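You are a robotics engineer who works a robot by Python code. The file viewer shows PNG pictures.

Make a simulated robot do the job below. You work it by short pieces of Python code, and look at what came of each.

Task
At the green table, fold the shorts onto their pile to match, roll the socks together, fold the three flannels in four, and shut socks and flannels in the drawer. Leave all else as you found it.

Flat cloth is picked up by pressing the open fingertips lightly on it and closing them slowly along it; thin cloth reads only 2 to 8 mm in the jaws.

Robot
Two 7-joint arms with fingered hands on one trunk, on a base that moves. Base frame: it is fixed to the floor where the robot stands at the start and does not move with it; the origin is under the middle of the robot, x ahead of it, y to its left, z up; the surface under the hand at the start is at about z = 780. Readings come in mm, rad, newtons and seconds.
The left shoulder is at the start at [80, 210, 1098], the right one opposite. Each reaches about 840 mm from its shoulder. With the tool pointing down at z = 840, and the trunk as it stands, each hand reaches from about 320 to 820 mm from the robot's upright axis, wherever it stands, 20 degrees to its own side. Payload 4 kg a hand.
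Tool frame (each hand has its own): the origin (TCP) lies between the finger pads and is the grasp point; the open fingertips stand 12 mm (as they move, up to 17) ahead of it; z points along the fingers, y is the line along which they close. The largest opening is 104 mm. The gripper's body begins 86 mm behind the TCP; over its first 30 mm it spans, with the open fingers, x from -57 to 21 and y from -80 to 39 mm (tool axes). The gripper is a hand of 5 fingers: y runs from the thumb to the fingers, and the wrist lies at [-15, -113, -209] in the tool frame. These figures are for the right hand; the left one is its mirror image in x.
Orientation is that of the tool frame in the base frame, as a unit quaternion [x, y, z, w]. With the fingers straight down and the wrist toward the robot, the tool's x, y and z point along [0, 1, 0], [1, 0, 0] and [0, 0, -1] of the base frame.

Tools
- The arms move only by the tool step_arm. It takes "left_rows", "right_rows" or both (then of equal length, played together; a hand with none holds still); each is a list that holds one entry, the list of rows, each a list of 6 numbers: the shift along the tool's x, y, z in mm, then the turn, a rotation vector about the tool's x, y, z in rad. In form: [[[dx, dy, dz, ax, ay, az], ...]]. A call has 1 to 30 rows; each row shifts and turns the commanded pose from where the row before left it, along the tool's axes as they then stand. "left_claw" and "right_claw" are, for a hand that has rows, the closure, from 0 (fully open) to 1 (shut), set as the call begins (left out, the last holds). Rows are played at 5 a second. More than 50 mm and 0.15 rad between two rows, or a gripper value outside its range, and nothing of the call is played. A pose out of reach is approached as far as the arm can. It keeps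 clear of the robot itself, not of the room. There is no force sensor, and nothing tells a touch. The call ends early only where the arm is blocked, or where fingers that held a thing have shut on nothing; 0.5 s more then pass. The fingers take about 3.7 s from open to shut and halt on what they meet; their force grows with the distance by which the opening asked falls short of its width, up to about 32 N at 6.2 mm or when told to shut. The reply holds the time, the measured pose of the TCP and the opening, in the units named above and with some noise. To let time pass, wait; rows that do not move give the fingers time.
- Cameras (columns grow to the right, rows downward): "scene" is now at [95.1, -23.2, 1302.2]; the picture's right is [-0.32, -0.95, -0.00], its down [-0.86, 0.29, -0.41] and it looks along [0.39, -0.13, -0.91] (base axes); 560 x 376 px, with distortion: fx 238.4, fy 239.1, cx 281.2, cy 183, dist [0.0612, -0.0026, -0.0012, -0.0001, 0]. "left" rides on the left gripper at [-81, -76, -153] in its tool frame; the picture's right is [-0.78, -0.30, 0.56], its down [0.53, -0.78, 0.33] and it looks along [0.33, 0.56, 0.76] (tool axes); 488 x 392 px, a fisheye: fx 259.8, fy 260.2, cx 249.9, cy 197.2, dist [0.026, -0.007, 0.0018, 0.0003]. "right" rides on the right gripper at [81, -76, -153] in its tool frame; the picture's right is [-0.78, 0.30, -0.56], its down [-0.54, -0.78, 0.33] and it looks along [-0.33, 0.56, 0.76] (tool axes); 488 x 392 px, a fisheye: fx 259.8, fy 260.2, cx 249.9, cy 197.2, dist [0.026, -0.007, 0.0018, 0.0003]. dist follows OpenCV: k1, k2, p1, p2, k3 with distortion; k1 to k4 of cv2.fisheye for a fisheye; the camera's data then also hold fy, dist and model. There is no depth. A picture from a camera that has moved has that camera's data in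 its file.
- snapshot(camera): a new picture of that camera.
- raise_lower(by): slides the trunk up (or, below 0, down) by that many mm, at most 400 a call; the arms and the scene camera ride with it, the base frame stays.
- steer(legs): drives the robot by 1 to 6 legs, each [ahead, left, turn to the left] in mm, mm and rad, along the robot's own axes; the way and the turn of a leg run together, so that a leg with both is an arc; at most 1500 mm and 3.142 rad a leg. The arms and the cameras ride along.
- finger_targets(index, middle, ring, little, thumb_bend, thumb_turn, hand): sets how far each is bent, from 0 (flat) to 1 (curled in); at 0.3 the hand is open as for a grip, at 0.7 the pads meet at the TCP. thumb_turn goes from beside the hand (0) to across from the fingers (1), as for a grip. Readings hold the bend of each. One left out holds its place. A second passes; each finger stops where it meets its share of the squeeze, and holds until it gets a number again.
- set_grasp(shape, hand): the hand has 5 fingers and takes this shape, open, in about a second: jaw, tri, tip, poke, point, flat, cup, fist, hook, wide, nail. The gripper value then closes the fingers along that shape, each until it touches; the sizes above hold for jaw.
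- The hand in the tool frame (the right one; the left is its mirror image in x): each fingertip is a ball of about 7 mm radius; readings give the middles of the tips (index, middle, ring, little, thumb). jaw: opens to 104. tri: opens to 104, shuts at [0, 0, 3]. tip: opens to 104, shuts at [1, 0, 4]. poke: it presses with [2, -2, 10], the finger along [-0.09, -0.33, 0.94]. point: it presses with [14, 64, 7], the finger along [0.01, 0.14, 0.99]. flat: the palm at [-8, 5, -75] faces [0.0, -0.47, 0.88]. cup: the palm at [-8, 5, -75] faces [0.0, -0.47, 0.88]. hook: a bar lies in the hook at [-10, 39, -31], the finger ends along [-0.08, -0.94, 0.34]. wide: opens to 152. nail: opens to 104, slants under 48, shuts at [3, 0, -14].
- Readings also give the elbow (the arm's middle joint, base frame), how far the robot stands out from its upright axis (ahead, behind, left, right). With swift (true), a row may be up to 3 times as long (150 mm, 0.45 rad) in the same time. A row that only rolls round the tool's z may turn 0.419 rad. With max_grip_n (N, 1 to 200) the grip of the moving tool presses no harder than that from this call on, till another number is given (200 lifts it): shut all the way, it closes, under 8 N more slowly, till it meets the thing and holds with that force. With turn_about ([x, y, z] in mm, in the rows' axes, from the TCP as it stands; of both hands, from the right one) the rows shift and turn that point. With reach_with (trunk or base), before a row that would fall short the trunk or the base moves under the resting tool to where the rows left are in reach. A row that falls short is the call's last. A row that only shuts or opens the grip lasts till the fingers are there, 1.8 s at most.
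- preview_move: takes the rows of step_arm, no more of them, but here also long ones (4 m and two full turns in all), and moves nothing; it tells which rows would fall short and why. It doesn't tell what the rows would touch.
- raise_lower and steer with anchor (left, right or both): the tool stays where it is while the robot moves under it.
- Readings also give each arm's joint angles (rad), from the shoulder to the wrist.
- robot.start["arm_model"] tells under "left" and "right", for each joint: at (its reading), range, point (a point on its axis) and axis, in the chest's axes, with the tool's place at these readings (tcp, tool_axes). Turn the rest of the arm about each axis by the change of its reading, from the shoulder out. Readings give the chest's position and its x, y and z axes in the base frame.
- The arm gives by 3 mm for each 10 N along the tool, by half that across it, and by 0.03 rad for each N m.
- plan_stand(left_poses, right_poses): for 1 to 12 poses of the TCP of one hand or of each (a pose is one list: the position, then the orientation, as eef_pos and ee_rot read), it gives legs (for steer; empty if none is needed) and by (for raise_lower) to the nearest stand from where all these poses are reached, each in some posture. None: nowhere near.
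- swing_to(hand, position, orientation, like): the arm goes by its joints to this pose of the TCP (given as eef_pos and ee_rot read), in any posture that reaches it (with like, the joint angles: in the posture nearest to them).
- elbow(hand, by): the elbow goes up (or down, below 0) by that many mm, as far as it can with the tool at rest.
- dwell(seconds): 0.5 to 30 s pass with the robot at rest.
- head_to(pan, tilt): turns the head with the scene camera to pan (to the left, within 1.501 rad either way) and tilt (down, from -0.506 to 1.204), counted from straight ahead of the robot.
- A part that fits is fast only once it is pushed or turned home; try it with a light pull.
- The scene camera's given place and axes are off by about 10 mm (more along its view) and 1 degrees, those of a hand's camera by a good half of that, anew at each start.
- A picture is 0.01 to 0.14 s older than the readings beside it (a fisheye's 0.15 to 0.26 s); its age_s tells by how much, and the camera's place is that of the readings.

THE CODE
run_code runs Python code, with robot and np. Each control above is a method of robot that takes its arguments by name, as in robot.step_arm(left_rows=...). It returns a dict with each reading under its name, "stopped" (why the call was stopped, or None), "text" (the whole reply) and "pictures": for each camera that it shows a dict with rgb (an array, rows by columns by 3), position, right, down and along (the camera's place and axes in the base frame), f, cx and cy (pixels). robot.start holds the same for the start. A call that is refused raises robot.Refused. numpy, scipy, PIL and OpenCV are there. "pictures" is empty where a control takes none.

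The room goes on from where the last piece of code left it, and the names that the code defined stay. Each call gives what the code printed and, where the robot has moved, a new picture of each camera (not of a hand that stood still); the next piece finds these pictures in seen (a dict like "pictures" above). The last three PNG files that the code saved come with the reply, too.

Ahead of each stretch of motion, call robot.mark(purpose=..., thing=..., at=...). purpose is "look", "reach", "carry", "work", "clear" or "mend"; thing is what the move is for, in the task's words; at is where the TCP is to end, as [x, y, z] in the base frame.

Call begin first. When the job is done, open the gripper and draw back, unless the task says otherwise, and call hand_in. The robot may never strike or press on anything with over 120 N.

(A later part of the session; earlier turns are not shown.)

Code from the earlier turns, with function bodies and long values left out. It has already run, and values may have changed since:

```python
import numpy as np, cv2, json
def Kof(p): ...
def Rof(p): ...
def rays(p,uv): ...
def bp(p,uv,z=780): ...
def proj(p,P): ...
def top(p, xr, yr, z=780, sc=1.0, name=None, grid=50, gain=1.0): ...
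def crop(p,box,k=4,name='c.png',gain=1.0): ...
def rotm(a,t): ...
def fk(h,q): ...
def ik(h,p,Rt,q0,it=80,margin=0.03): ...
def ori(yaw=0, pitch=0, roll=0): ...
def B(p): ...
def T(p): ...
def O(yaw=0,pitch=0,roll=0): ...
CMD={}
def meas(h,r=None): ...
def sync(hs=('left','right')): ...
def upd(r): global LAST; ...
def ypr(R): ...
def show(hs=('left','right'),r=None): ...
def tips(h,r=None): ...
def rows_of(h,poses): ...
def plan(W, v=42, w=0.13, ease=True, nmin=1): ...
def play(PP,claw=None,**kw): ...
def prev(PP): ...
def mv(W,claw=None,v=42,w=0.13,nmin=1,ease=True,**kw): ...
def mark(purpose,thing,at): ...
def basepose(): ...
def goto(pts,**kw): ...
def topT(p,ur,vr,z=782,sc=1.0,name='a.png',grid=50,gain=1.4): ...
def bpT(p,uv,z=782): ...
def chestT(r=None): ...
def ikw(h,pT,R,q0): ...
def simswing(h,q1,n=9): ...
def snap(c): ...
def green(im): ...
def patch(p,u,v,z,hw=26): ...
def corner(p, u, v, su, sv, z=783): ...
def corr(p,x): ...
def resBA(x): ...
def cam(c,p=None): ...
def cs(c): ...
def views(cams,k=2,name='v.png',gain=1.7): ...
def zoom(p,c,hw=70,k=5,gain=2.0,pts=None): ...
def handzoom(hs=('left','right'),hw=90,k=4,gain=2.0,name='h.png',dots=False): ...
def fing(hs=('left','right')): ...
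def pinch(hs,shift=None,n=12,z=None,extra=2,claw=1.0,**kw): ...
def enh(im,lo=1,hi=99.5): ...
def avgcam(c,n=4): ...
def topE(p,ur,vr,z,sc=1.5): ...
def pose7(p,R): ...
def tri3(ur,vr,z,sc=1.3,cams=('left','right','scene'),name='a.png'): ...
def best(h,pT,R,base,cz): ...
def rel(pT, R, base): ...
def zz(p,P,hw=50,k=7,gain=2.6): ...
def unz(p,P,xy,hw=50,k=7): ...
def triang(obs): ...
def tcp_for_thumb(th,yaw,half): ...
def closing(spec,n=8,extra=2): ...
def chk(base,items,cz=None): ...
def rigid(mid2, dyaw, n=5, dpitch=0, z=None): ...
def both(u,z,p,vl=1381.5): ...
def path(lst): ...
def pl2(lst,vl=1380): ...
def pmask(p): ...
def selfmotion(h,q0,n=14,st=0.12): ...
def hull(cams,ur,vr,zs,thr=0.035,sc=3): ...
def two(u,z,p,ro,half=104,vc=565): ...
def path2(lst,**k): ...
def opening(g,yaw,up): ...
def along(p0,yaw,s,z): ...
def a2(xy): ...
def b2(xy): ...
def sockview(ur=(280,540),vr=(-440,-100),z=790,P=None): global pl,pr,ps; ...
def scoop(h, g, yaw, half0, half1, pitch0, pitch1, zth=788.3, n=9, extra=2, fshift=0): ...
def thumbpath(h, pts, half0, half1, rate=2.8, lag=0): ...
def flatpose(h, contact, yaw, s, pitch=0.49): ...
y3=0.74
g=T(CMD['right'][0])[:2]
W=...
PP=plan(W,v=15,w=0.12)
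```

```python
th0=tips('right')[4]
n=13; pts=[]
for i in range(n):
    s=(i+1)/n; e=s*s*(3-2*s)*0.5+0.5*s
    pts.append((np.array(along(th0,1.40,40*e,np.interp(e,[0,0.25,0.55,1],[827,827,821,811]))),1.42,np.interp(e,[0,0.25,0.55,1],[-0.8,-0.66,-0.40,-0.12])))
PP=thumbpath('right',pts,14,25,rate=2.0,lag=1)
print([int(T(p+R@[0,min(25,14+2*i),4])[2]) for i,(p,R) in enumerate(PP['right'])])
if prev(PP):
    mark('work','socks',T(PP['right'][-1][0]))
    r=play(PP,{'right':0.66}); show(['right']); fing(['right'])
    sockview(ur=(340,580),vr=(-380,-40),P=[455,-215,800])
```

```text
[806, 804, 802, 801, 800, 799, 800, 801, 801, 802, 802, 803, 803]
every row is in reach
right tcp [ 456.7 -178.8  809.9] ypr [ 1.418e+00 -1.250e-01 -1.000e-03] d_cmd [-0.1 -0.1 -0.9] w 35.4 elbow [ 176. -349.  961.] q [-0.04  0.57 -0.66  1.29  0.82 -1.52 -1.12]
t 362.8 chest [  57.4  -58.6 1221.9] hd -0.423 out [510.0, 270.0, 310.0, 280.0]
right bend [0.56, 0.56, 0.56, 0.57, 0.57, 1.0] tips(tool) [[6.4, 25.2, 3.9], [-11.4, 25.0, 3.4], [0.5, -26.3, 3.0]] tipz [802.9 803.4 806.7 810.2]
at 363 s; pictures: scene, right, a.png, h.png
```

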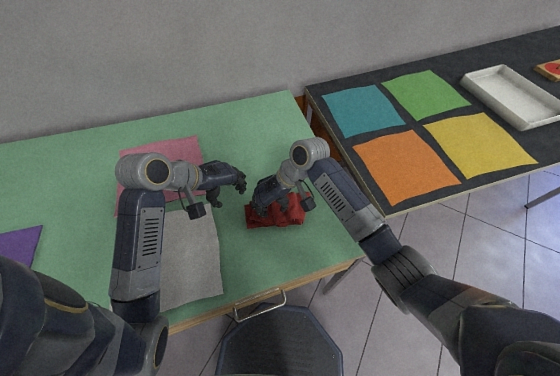

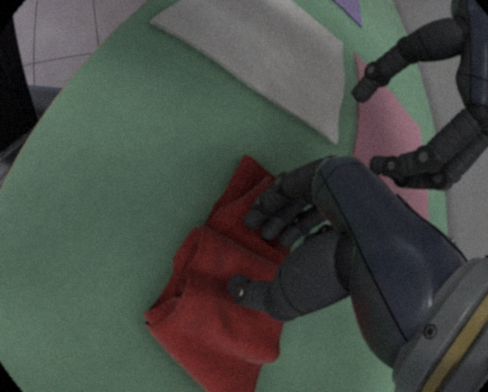

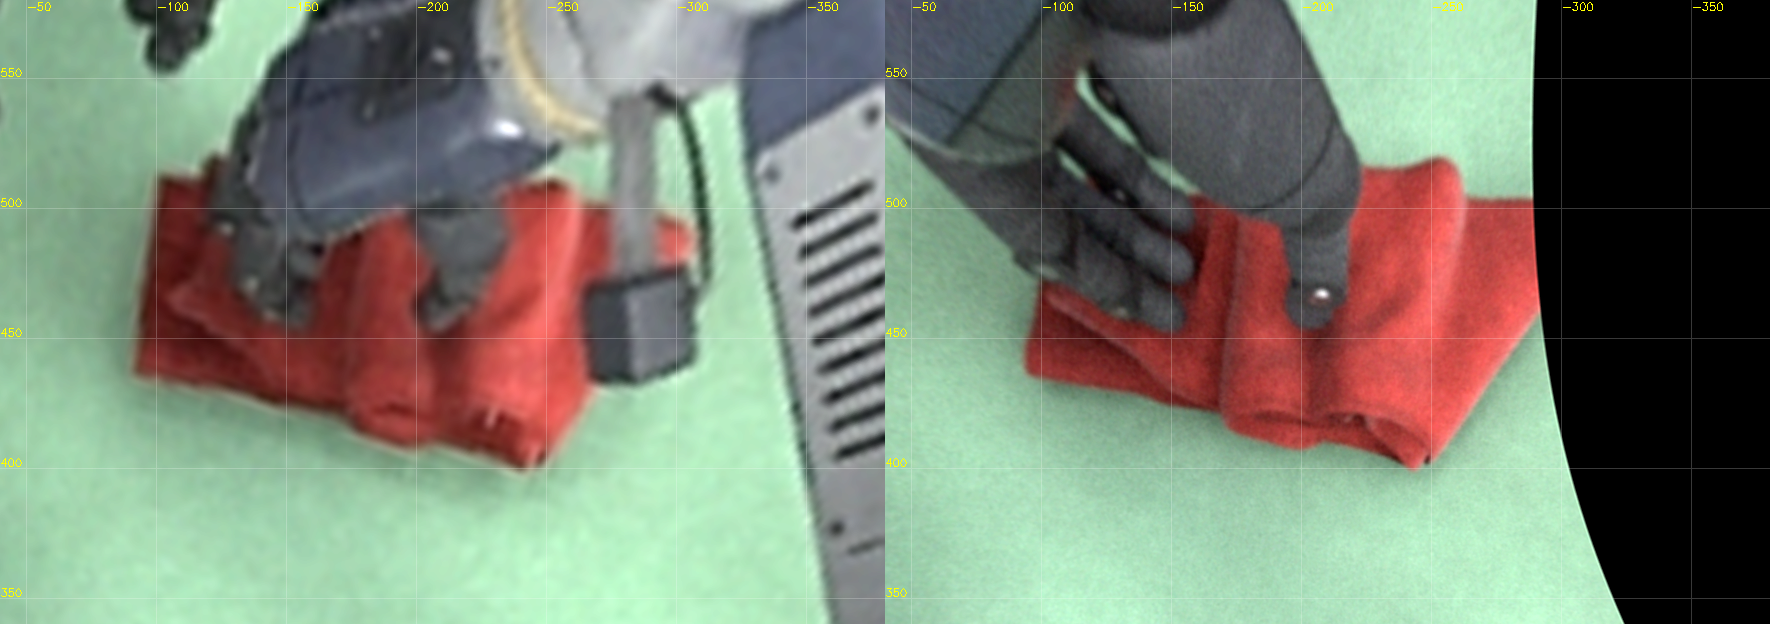

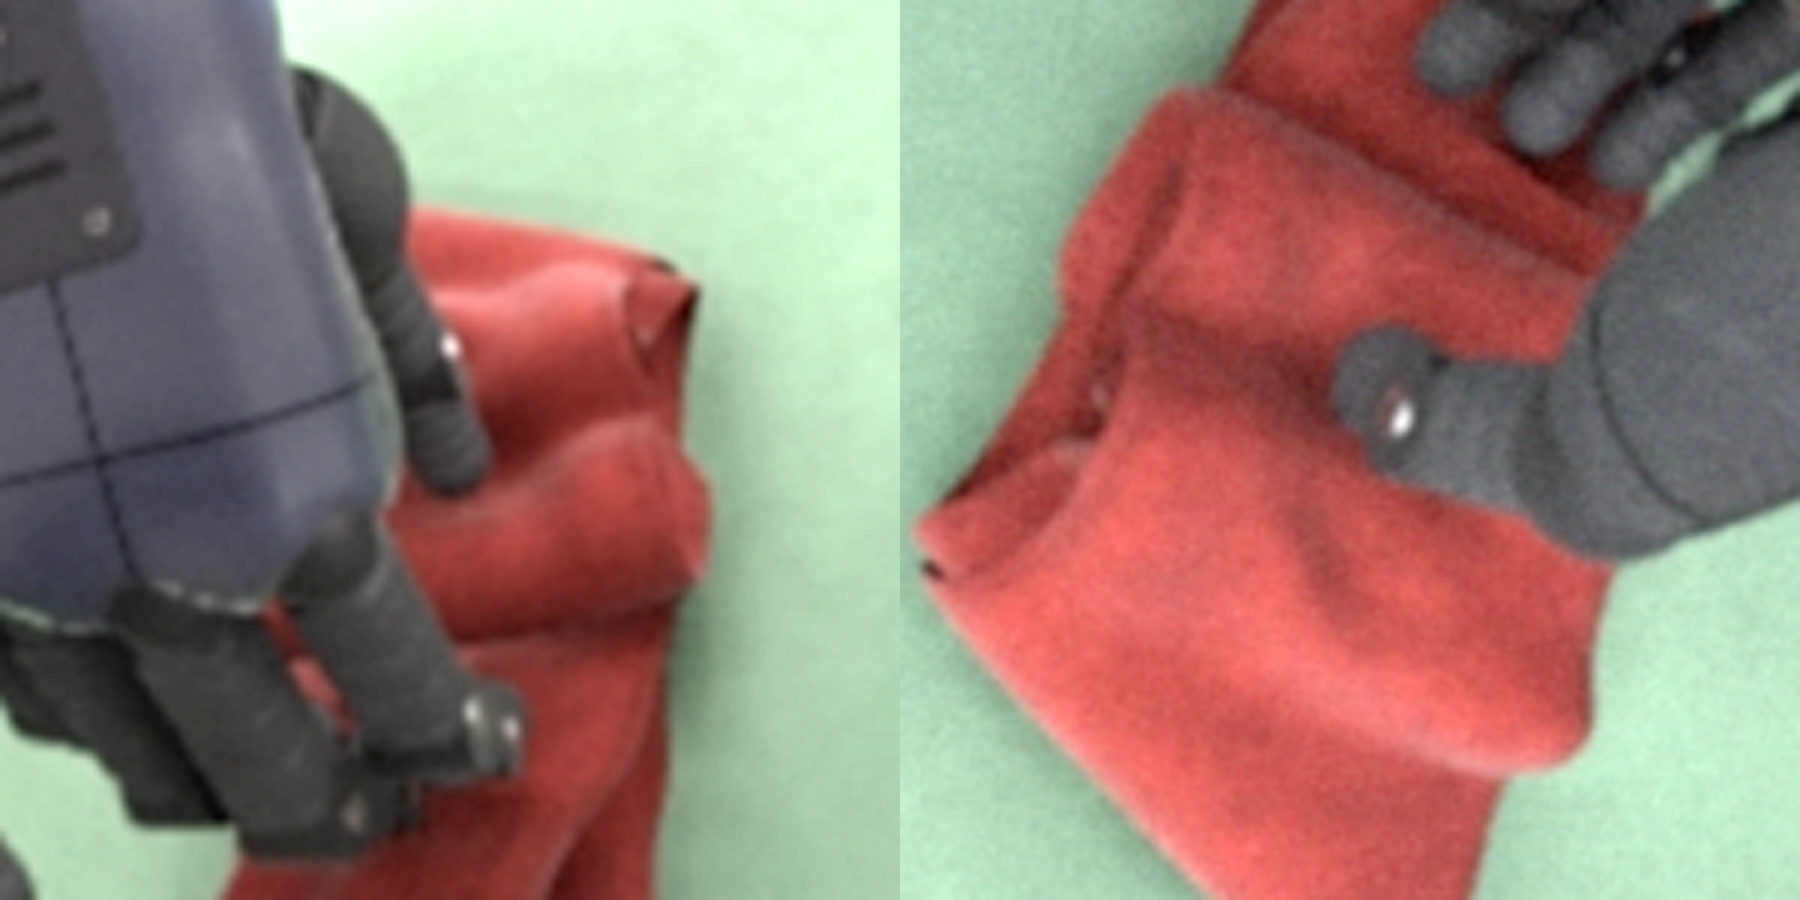

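```python
y4=1.36; g=tcp_for_thumb((450,-291),y4,37)
W={'right':[([457,-182,824],O(1.41,-0.08)),([458,-215,838],O(1.38,0.05)),([*(g-[0,2]),830],O(y4,0.14)),([*g,798.6],O(y4,0.19))]}
PP=plan(W,v=17,w=0.08)
if prev(PP):
    mark('reach','socks',[*g,799])
    r=play(PP,{'right':0.42}); show(['right']); fing(['right'])
    sockview(ur=(340,580),vr=(-380,-40),P=[455,-235,800])
```

```text
every row is in reach
right tcp [ 457.7 -255.2  798.7] ypr [ 1.361e+00  1.860e-01 -1.000e-03] d_cmd [-0.  -0.3  0.1] w 60.6 elbow [ 143. -364.  951.] q [ 0.18  0.51 -0.49  1.17  1.06 -1.56 -1.5 ]
t 365.1 chest [  57.3  -58.8 1221.9] hd -0.423 out [540.0, 270.0, 310.0, 300.0]
right bend [0.47, 0.47, 0.47, 0.47, 0.47, 1.0] tips(tool) [[6.4, 36.7, 4.3], [-10.5, 37.4, 3.7], [-0.1, -37.8, 2.5]] tipz [801.3 802.  806.2 789.2]
at 365 s; pictures: scene, right, a.png, h.png
```

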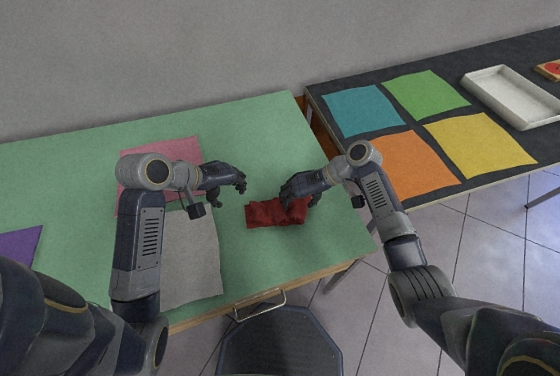

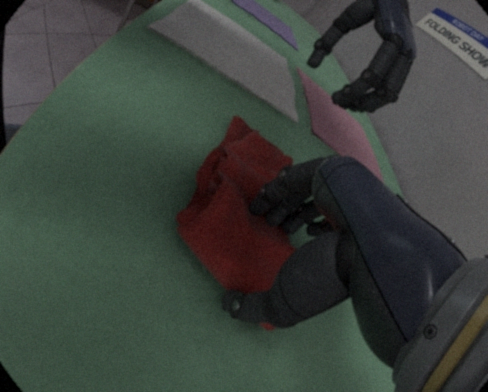

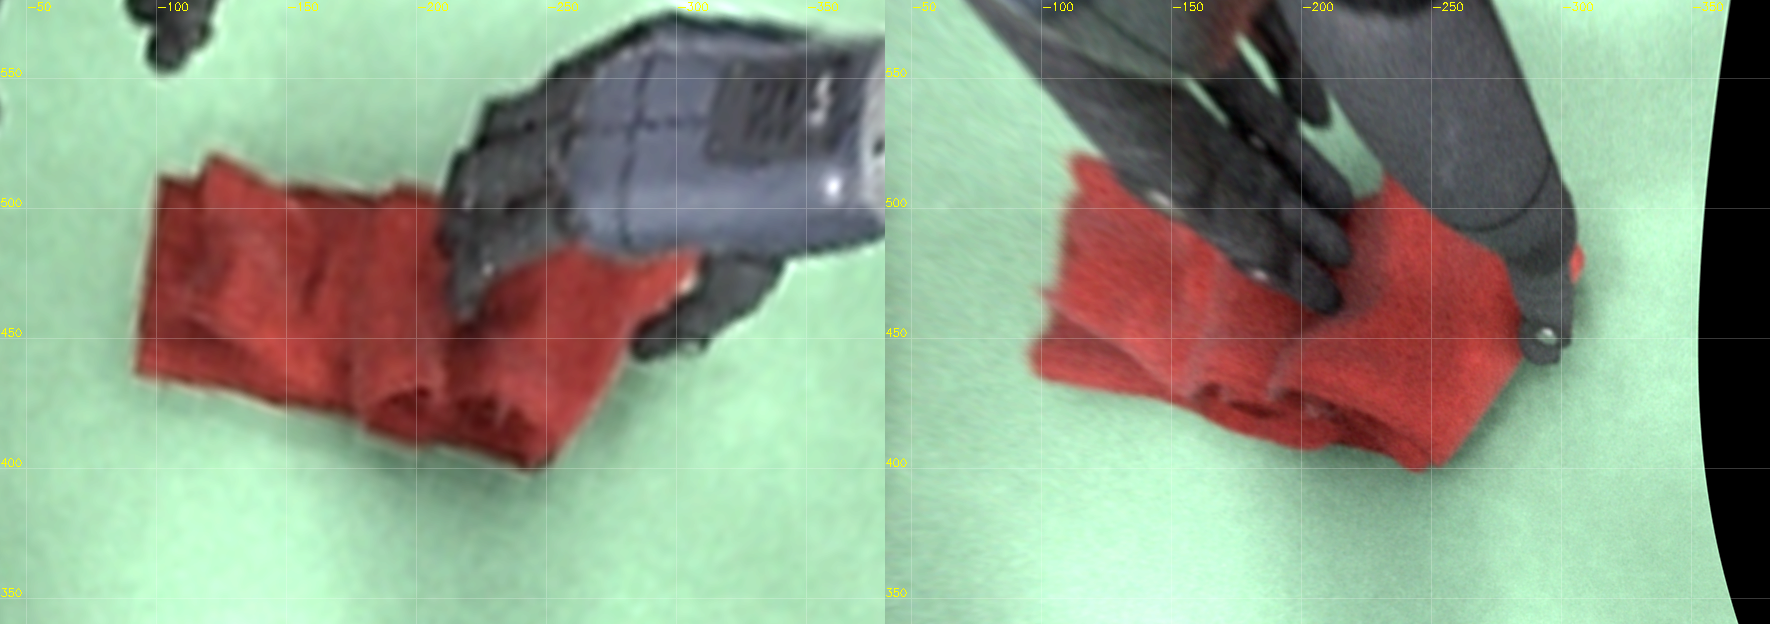

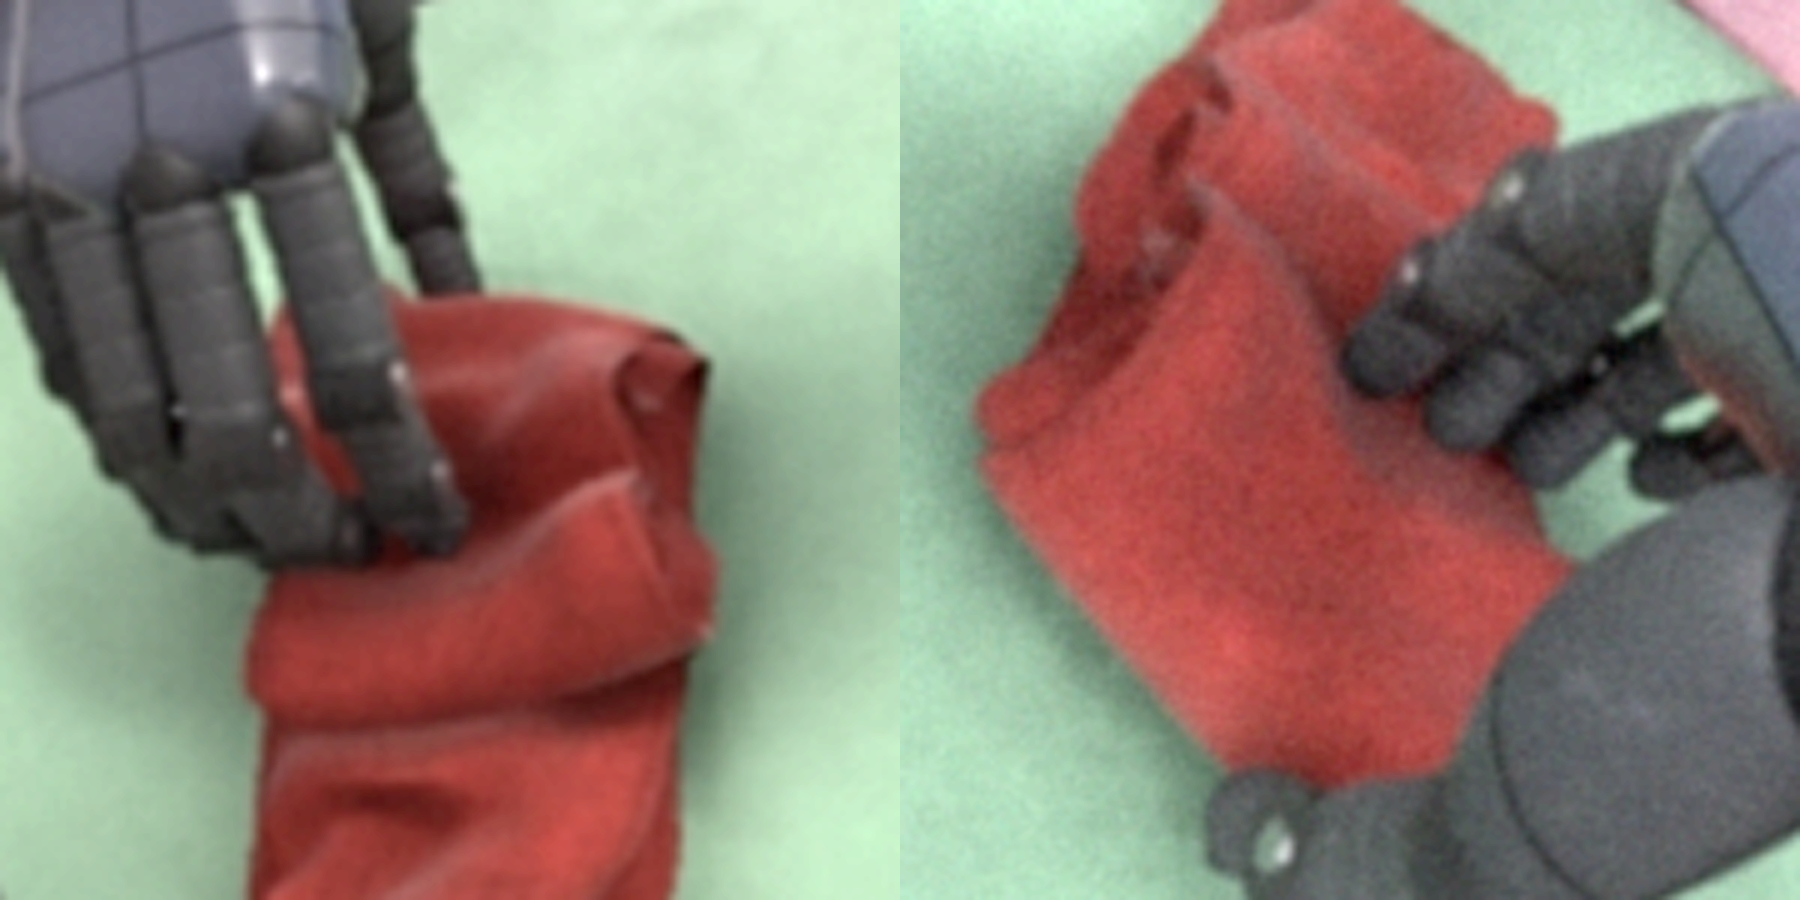

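```python
def scoop2(h,fxy,yaw,half0,half1,zf,zt0,zt1,n=9,extra=2,fshift=0,zf1=None):
    d=np.array([np.cos(yaw),np.sin(yaw)]); PP=[]
    for i in range(n+extra):
        s=min(1,(i+1)/n); hf=half0+(half1-half0)*s; zt=zt0+(zt1-zt0)*s**2.5; z=zf if zf1 is None else zf+(zf1-zf)*s
        pt=np.arcsin(np.clip((z-zt+1.3)/(2*hf),-0.8,0.8)); R=O(yaw,pt)
        PP.append((B([*(np.array(fxy)+d*fshift*s),z])-R@np.array([0,hf,4.1]),R))
    return {h:PP}
p,R=CMD['right']; fxy=T(p+R@[0,37,4.1])[:2]; print(fxy)
PP=scoop2('right',fxy,y4,37,12,799,788.3,793,fshift=2)
print([ypr(R)[1] for p,R in PP['right']])
if prev(PP):
    mark('work','socks',T(PP['right'][-1][0]))
    r=play(PP,{'right':0.95}); show(['right']); fing(['right'])
    sockview(ur=(340,580),vr=(-380,-40),P=[455,-225,800])
```

```text
[ 465.5063591  -218.53194246]
[np.float64(0.176), np.float64(0.19), np.float64(0.205), np.float64(0.222), np.float64(0.238), np.float64(0.256), np.float64(0.274), np.float64(0.292), np.float64(0.309), np.float64(0.309), np.float64(0.309)]
every row is in reach
right tcp [ 463.2 -229.7  800.5] ypr [1.363 0.304 0.   ] d_cmd [-0.1 -0.7  1.2] w 4.9 elbow [ 144. -358.  949.] q [ 0.14  0.49 -0.46  1.11  1.16 -1.52 -1.55]
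t 367.9 chest [  56.9  -58.5 1221.9] hd -0.423 out [540.0, 270.0, 310.0, 300.0]
right bend [0.66, 0.67, 0.7, 0.71, 0.66, 1.0] tips(tool) [[6.8, 10.1, 4.1], [-11.2, 10.6, 4.3], [0.2, -14.6, 2.5]] tipz [799.6 799.6 800.6 793.7]
at 368 s; pictures: scene, right, a.png, h.png
```

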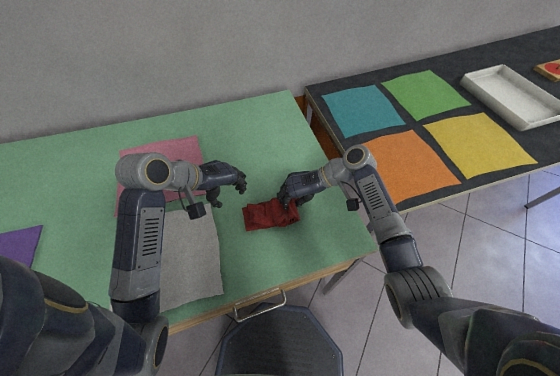

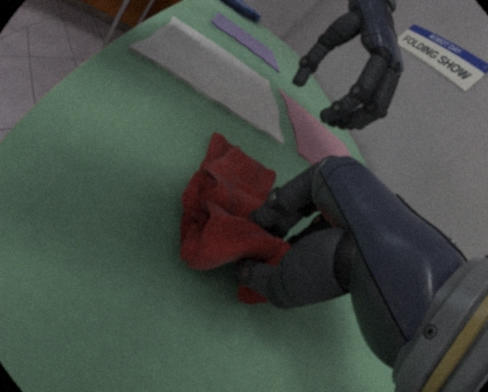

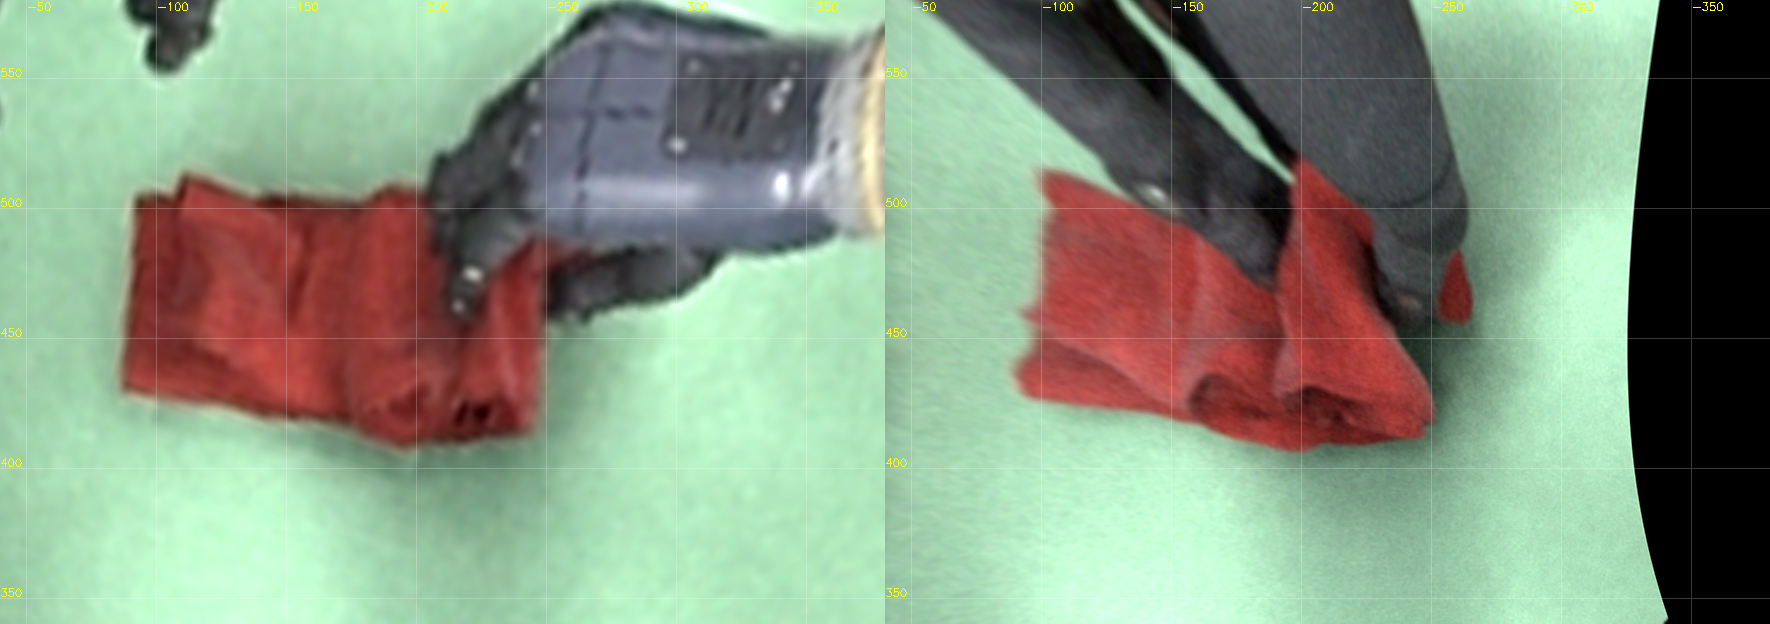

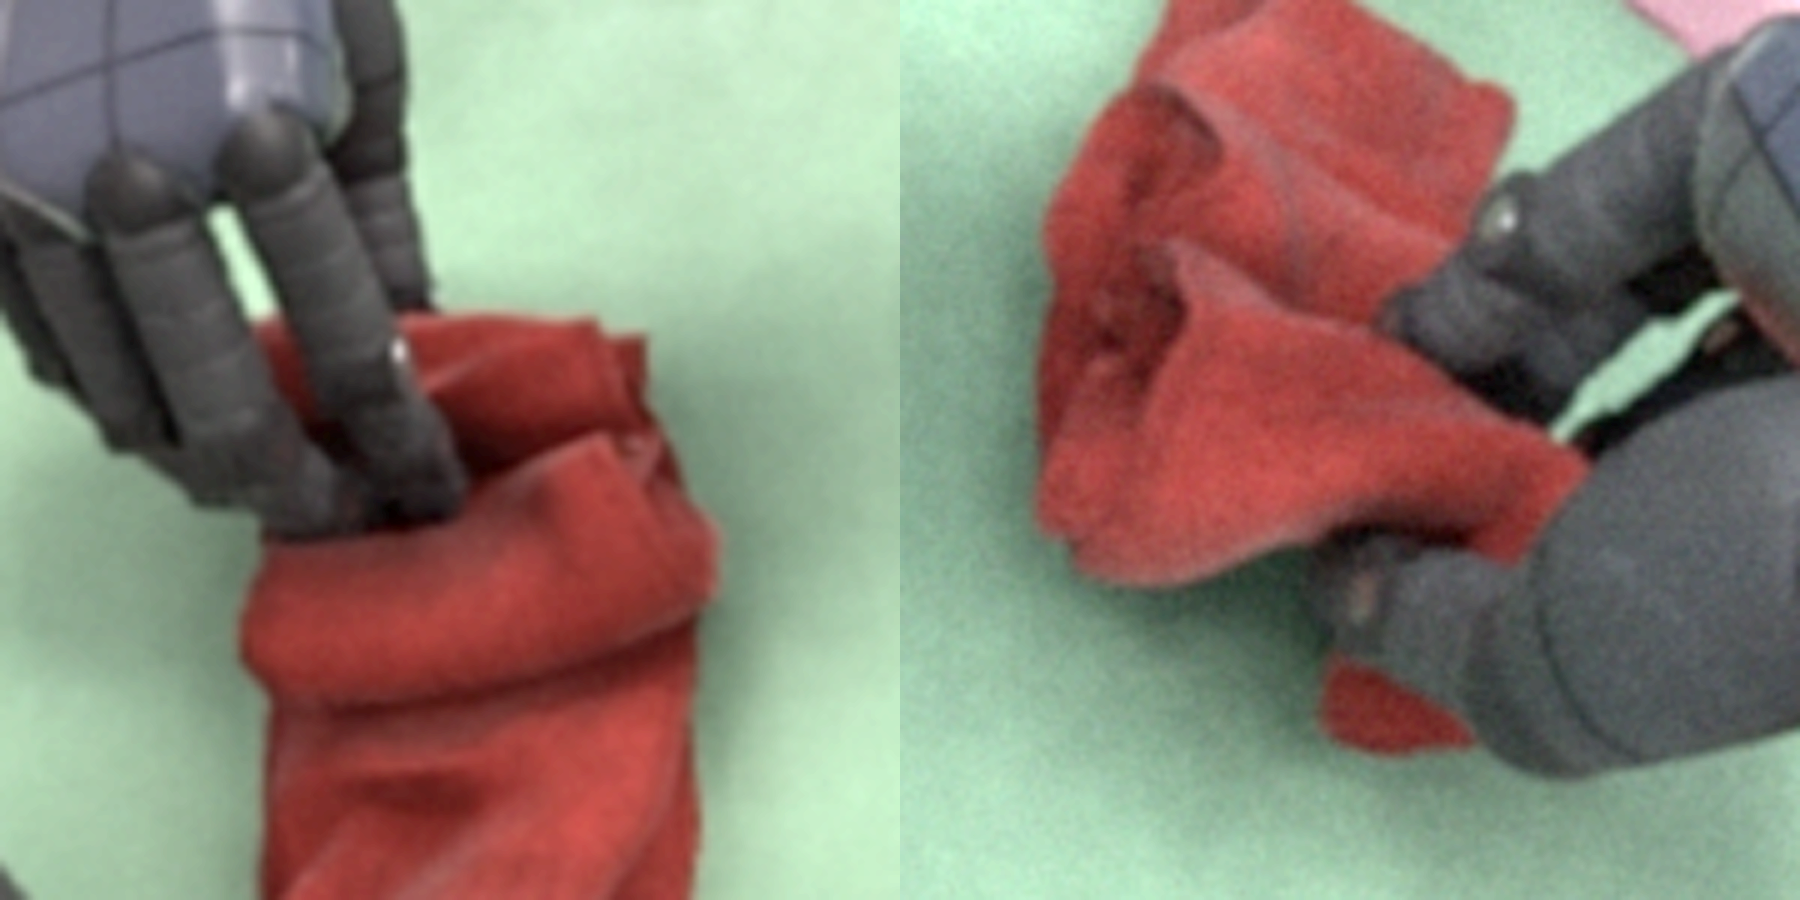

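```python
W={'right':[([463,-227,816],O(1.38,0.08)),([465,-213,832],O(1.42,-0.3)),([467,-194,833],O(1.45,-0.65)),([468,-184,825],O(1.46,-0.82))]}
PP=plan(W,v=13,w=0.12)
if prev(PP):
    mark('work','socks',T(PP['right'][-1][0]))
    r=play(PP); show(['right']); fing(['right'])
    sockview(ur=(340,580),vr=(-340,0),P=[460,-195,805])
```

```text
every row is in reach
right tcp [ 468.5 -187.9  825.7] ypr [ 1.444 -0.782 -0.003] d_cmd [ 0.5 -3.9  0.7] w 1.0 elbow [ 258. -313. 1017.] q [-0.35  0.86 -0.88  1.03  0.52 -1.74 -0.81]
t 370.7 chest [  57.7  -58.3 1222.5] hd -0.423 out [480.0, 270.0, 320.0, 290.0]
right bend [0.67, 0.69, 0.71, 0.71, 0.7, 1.0] tips(tool) [[7.6, 8.7, 4.5], [-11.2, 9.0, 3.0], [0.3, -14.2, 3.2]] tipz [816.4 817.2 823.7 833.4]
at 371 s; pictures: scene, right, a.png, h.png
```

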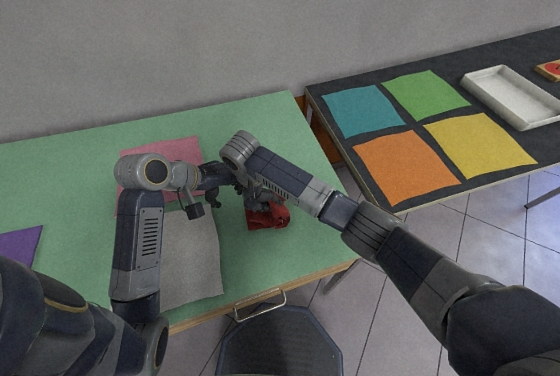

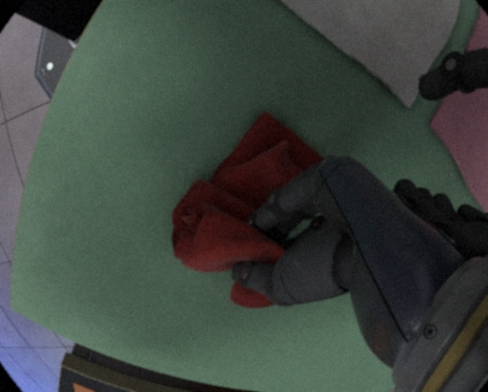

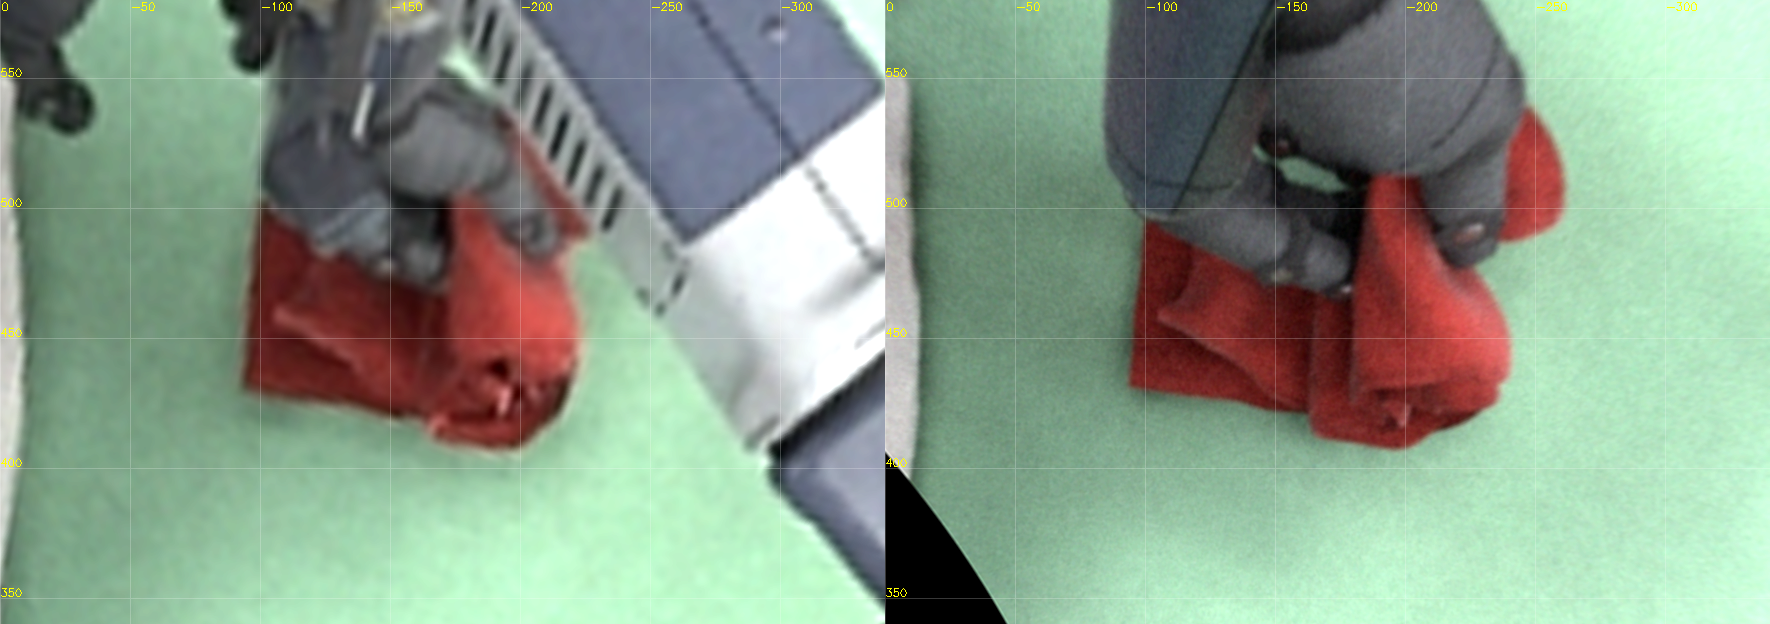

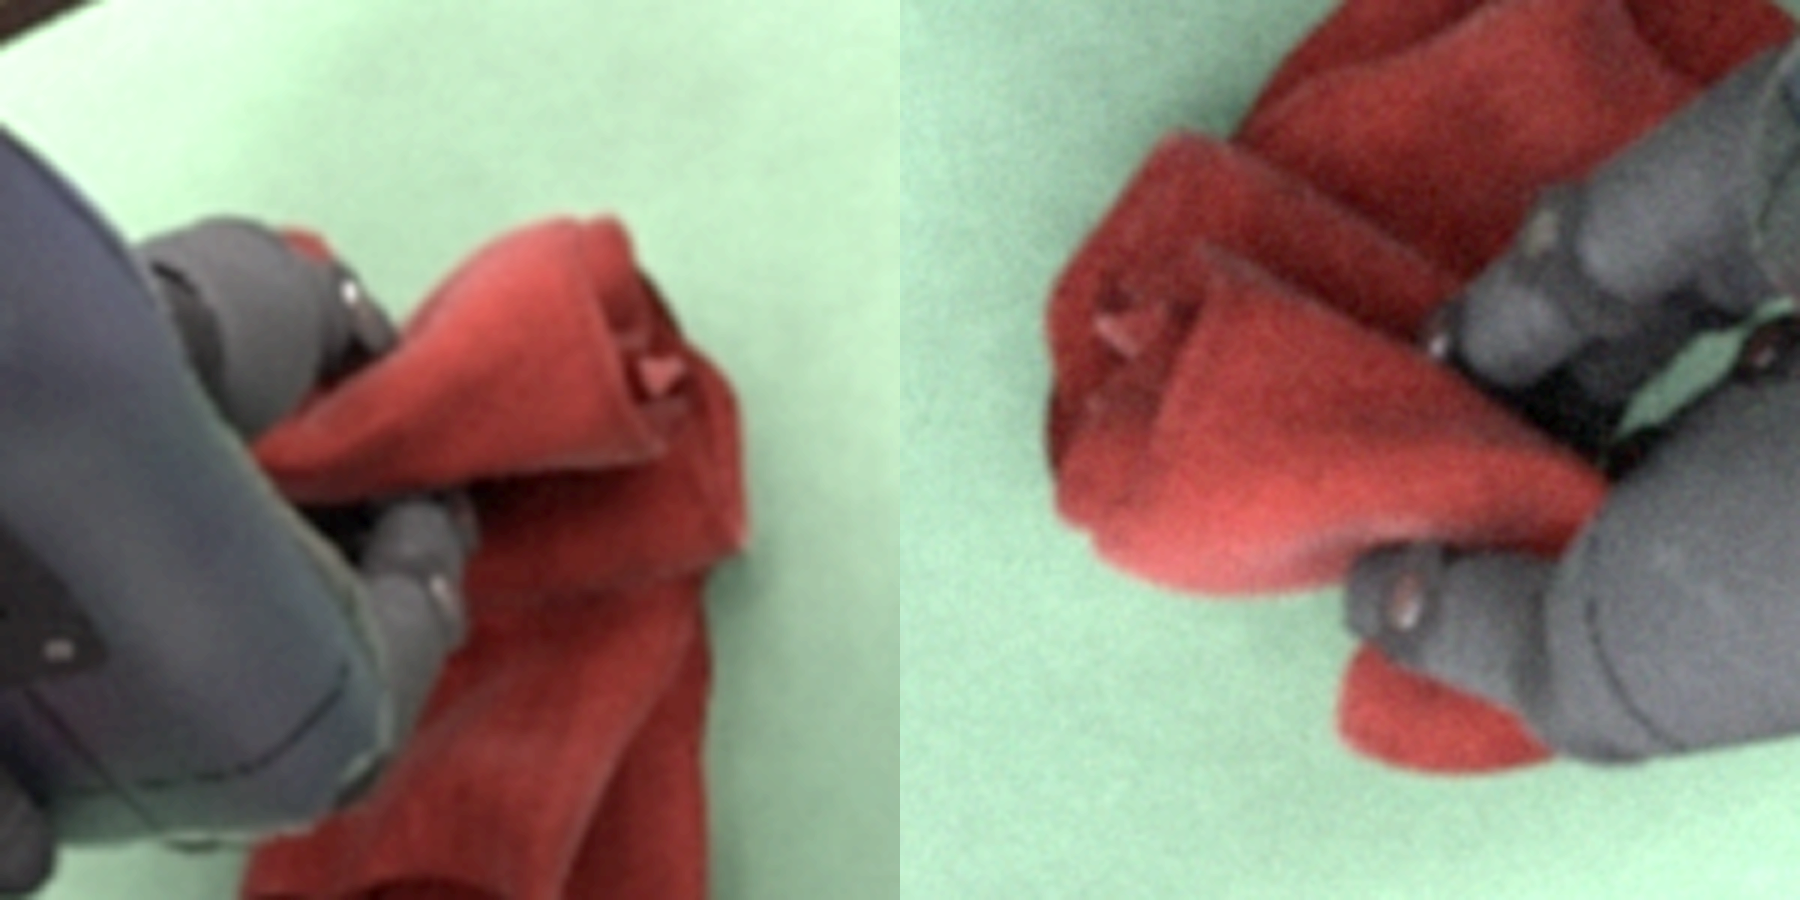

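```python
p,R=CMD['right']; th0=T(p+R@[0,-14,2.8]); print(th0)
n=14; pts=[]
for i in range(n):
    s=max(0,(i-1)/(n-2)); e=s*s*(3-2*s)*0.5+0.5*s
    pts.append((np.array(along(th0,1.46,42*e,np.interp(e,[0,0.25,0.55,1],[th0[2],834,829,821]))),1.46,np.interp(e,[0,0.25,0.55,1],[-0.82,-0.66,-0.42,-0.15])))
PP=thumbpath('right',pts,14,26,rate=2.0,lag=2)
PL=plan({'left':[([505,-20,895],O(-1.1,0.03)),([510,70,905],O(-0.9,0.03))]},v=14,nmin=n)
PL['left']=PL['left'][:n] if len(PL['left'])==n else plan({'left':[([510,70,905],O(-0.9,0.03))]},v=40,nmin=n)['left']
PP['left']=PL['left']; print(len(PP['left']),[np.round(T(p)[1]) for p,R in PP['left']])
if prev(PP):
    mark('work','socks',T(PP['right'][-1][0]))
    r=play(PP,{'right':0.64}); show(); fing(['right'])
    sockview(ur=(340,580),vr=(-340,0),P=[460,-175,805])
```

```text
[ 466.71757794 -195.52718863  833.32582224]
14 [np.float64(-67.0), np.float64(-57.0), np.float64(-46.0), np.float64(-35.0), np.float64(-24.0), np.float64(-13.0), np.float64(-2.0), np.float64(10.0), np.float64(21.0), np.float64(32.0), np.float64(43.0), np.float64(55.0), np.float64(64.0), np.float64(70.0)]
every row is in reach
left tcp [510.1  70.1 905.4] ypr [-0.9    0.034  0.002] d_cmd [0.1 0.1 0.4] w 50.7 elbow [215. 128. 923.] q [ 1.44  0.13 -0.75  2.09  0.72 -1.78 -0.85]
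right tcp [ 474.1 -130.1  822.3] ypr [ 1.454 -0.134 -0.003] d_cmd [-0.1 -2.3  2.4] w 36.4 elbow [ 208. -333.  977.] q [-0.2   0.67 -0.65  1.19  0.83 -1.48 -1.05]
t 374.7 chest [  57.5  -58.2 1222.5] hd -0.423 out [500.0, 270.0, 430.0, 280.0]
right bend [0.56, 0.56, 0.55, 0.56, 0.57, 1.0] tips(tool) [[6.4, 26.4, 3.6], [-10.5, 24.9, 4.5], [-0.9, -26.5, 4.4]] tipz [815.2 814.5 818.8 821.5]
at 375 s; pictures: scene, right, left, a.png, h.png
```

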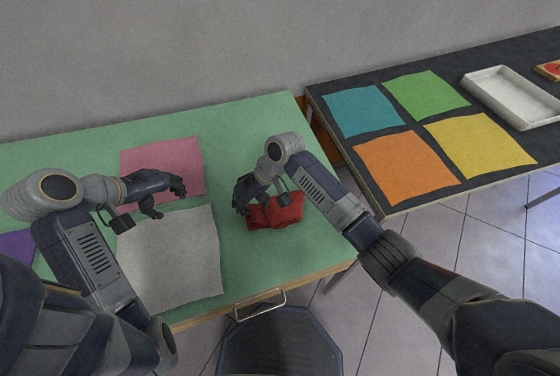

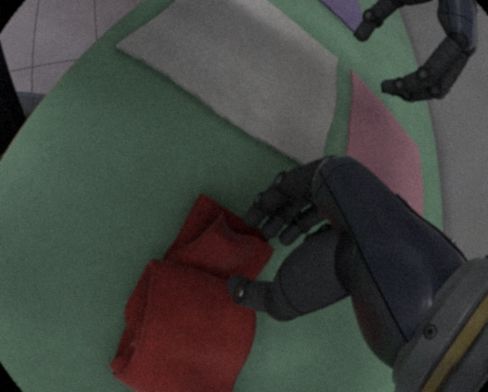

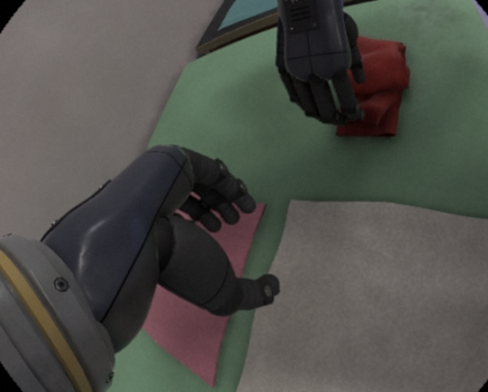

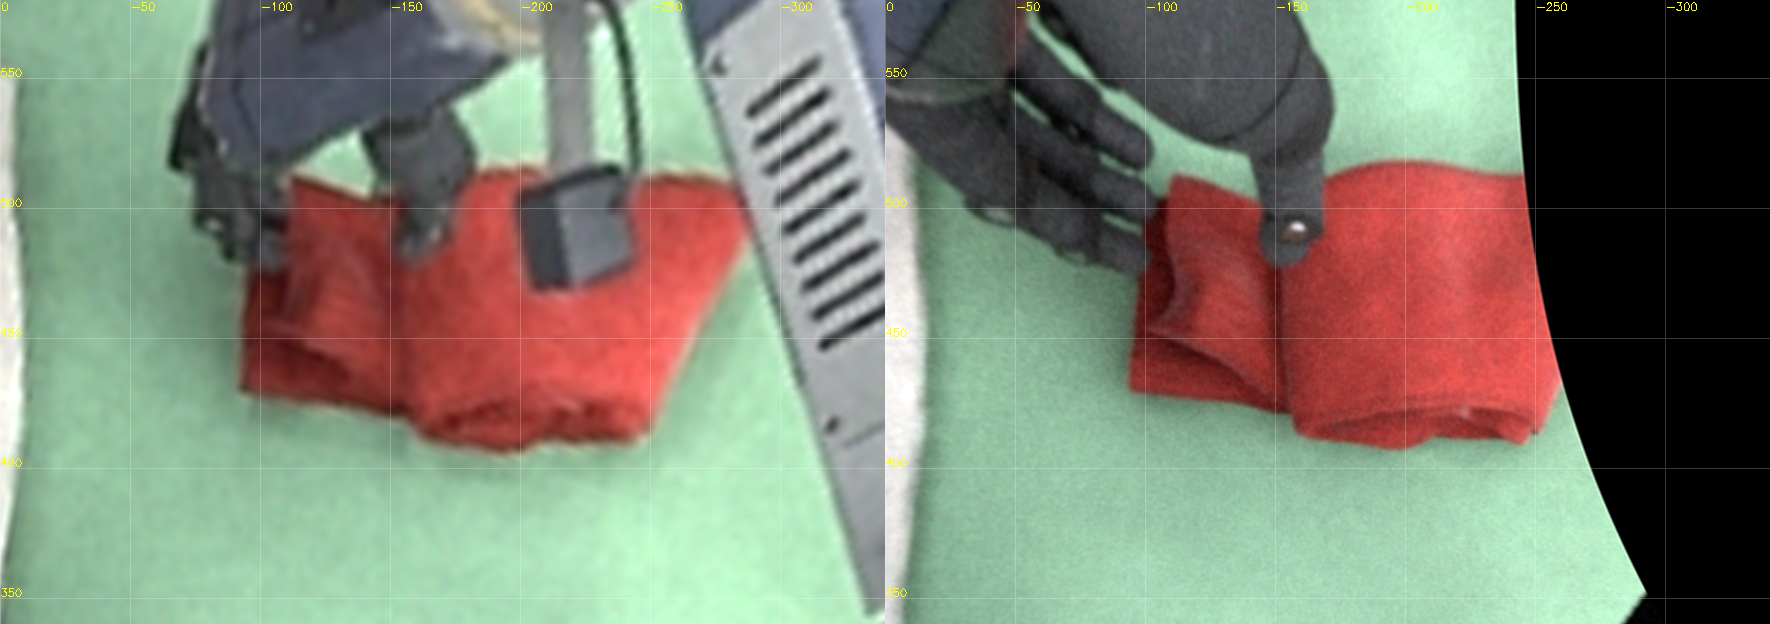

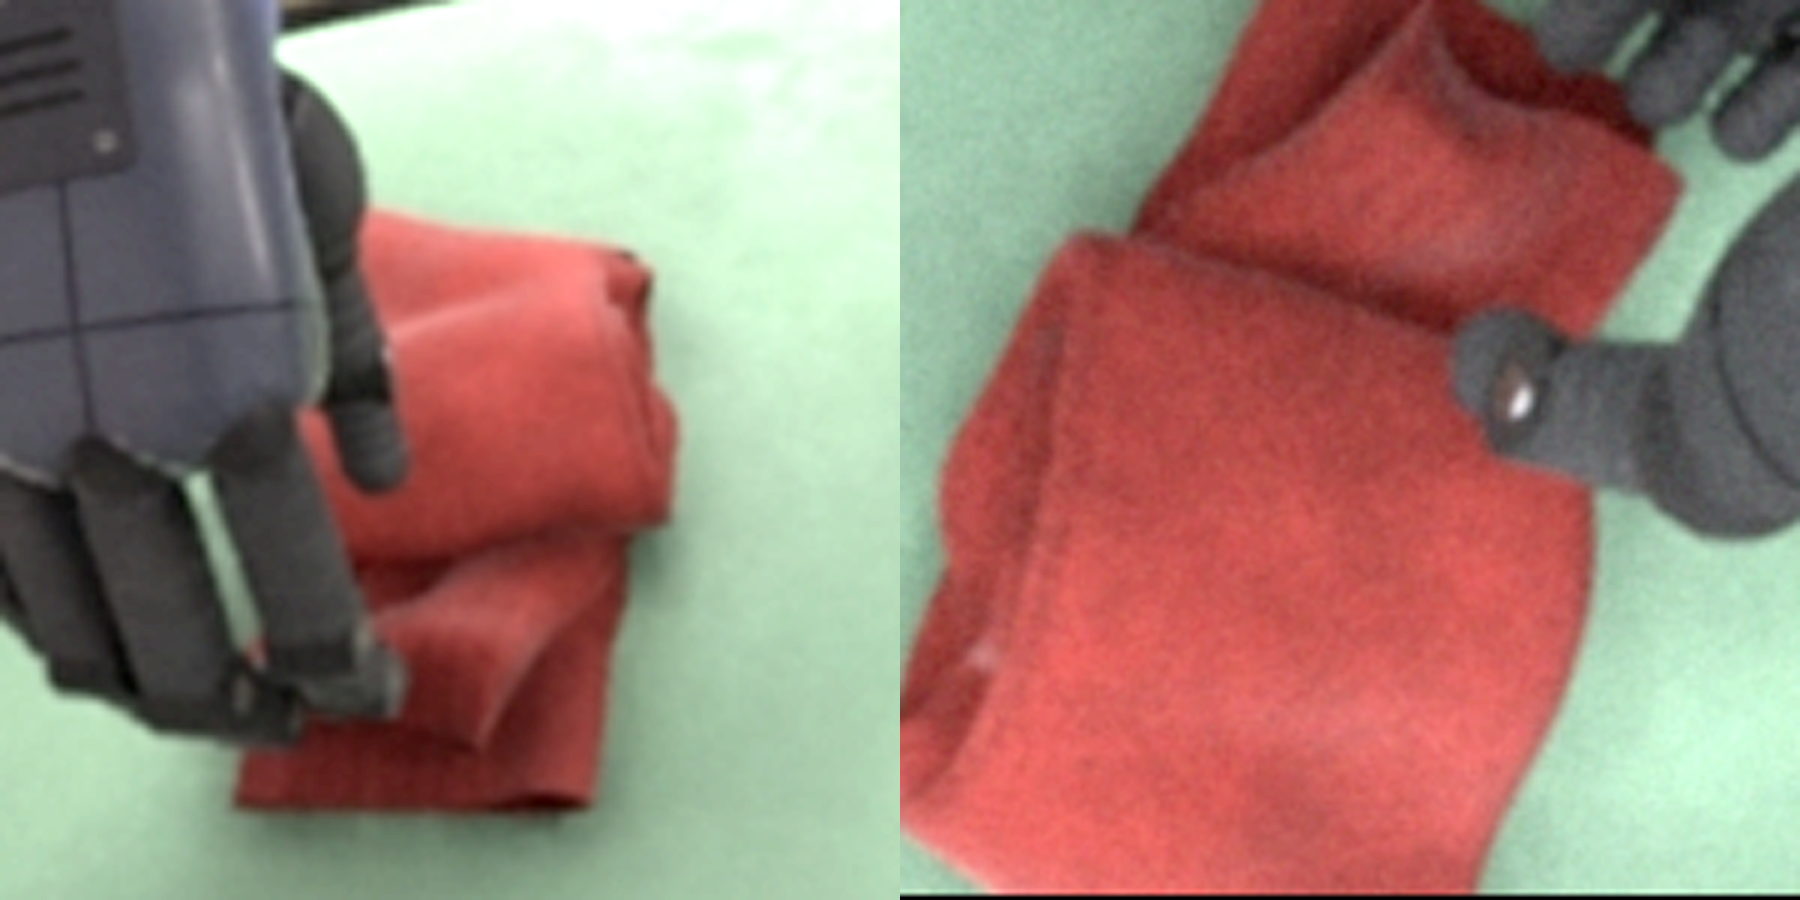

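```python
y5=1.46; fxy=np.array([461.,-146.])
PPc=scoop2('right',fxy,y5,30,11,796,801,804,n=7,extra=2,fshift=-17,zf1=797)
R=O(y5,-0.06); g=T(B([*fxy,796])-R@[0,30,4.1]); print(g)
W={'right':[([466,-155,829],O(y5,-0.1)),([g[0],g[1],819],R),(g,R)]}
PP=plan(W,v=13,w=0.08)
if prev(PP):
    mark('mend','socks',g)
    r=play(PP,{'right':0.56}); show(['right']); fing(['right'])
    sockview(ur=(340,580),vr=(-340,0),P=[460,-175,805])
```

```text
[ 457.71605943 -175.51805316  801.89154241]
every row is in reach
right tcp [ 457.8 -177.3  803.5] ypr [ 1.453 -0.048 -0.005] d_cmd [ 0.  -1.8  1.6] w 43.7 elbow [ 170. -346.  958.] q [-0.04  0.55 -0.61  1.25  0.87 -1.5  -1.23]
t 376.9 chest [  57.3  -58.2 1222.5] hd -0.423 out [510.0, 270.0, 430.0, 280.0]
right bend [0.53, 0.53, 0.52, 0.53, 0.54, 1.0] tips(tool) [[5.9, 30.8, 4.0], [-10.4, 30.0, 3.2], [1.1, -30.6, 2.5]] tipz [798.  798.9 802.7 802.5]
at 377 s; pictures: scene, right, a.png, h.png
```

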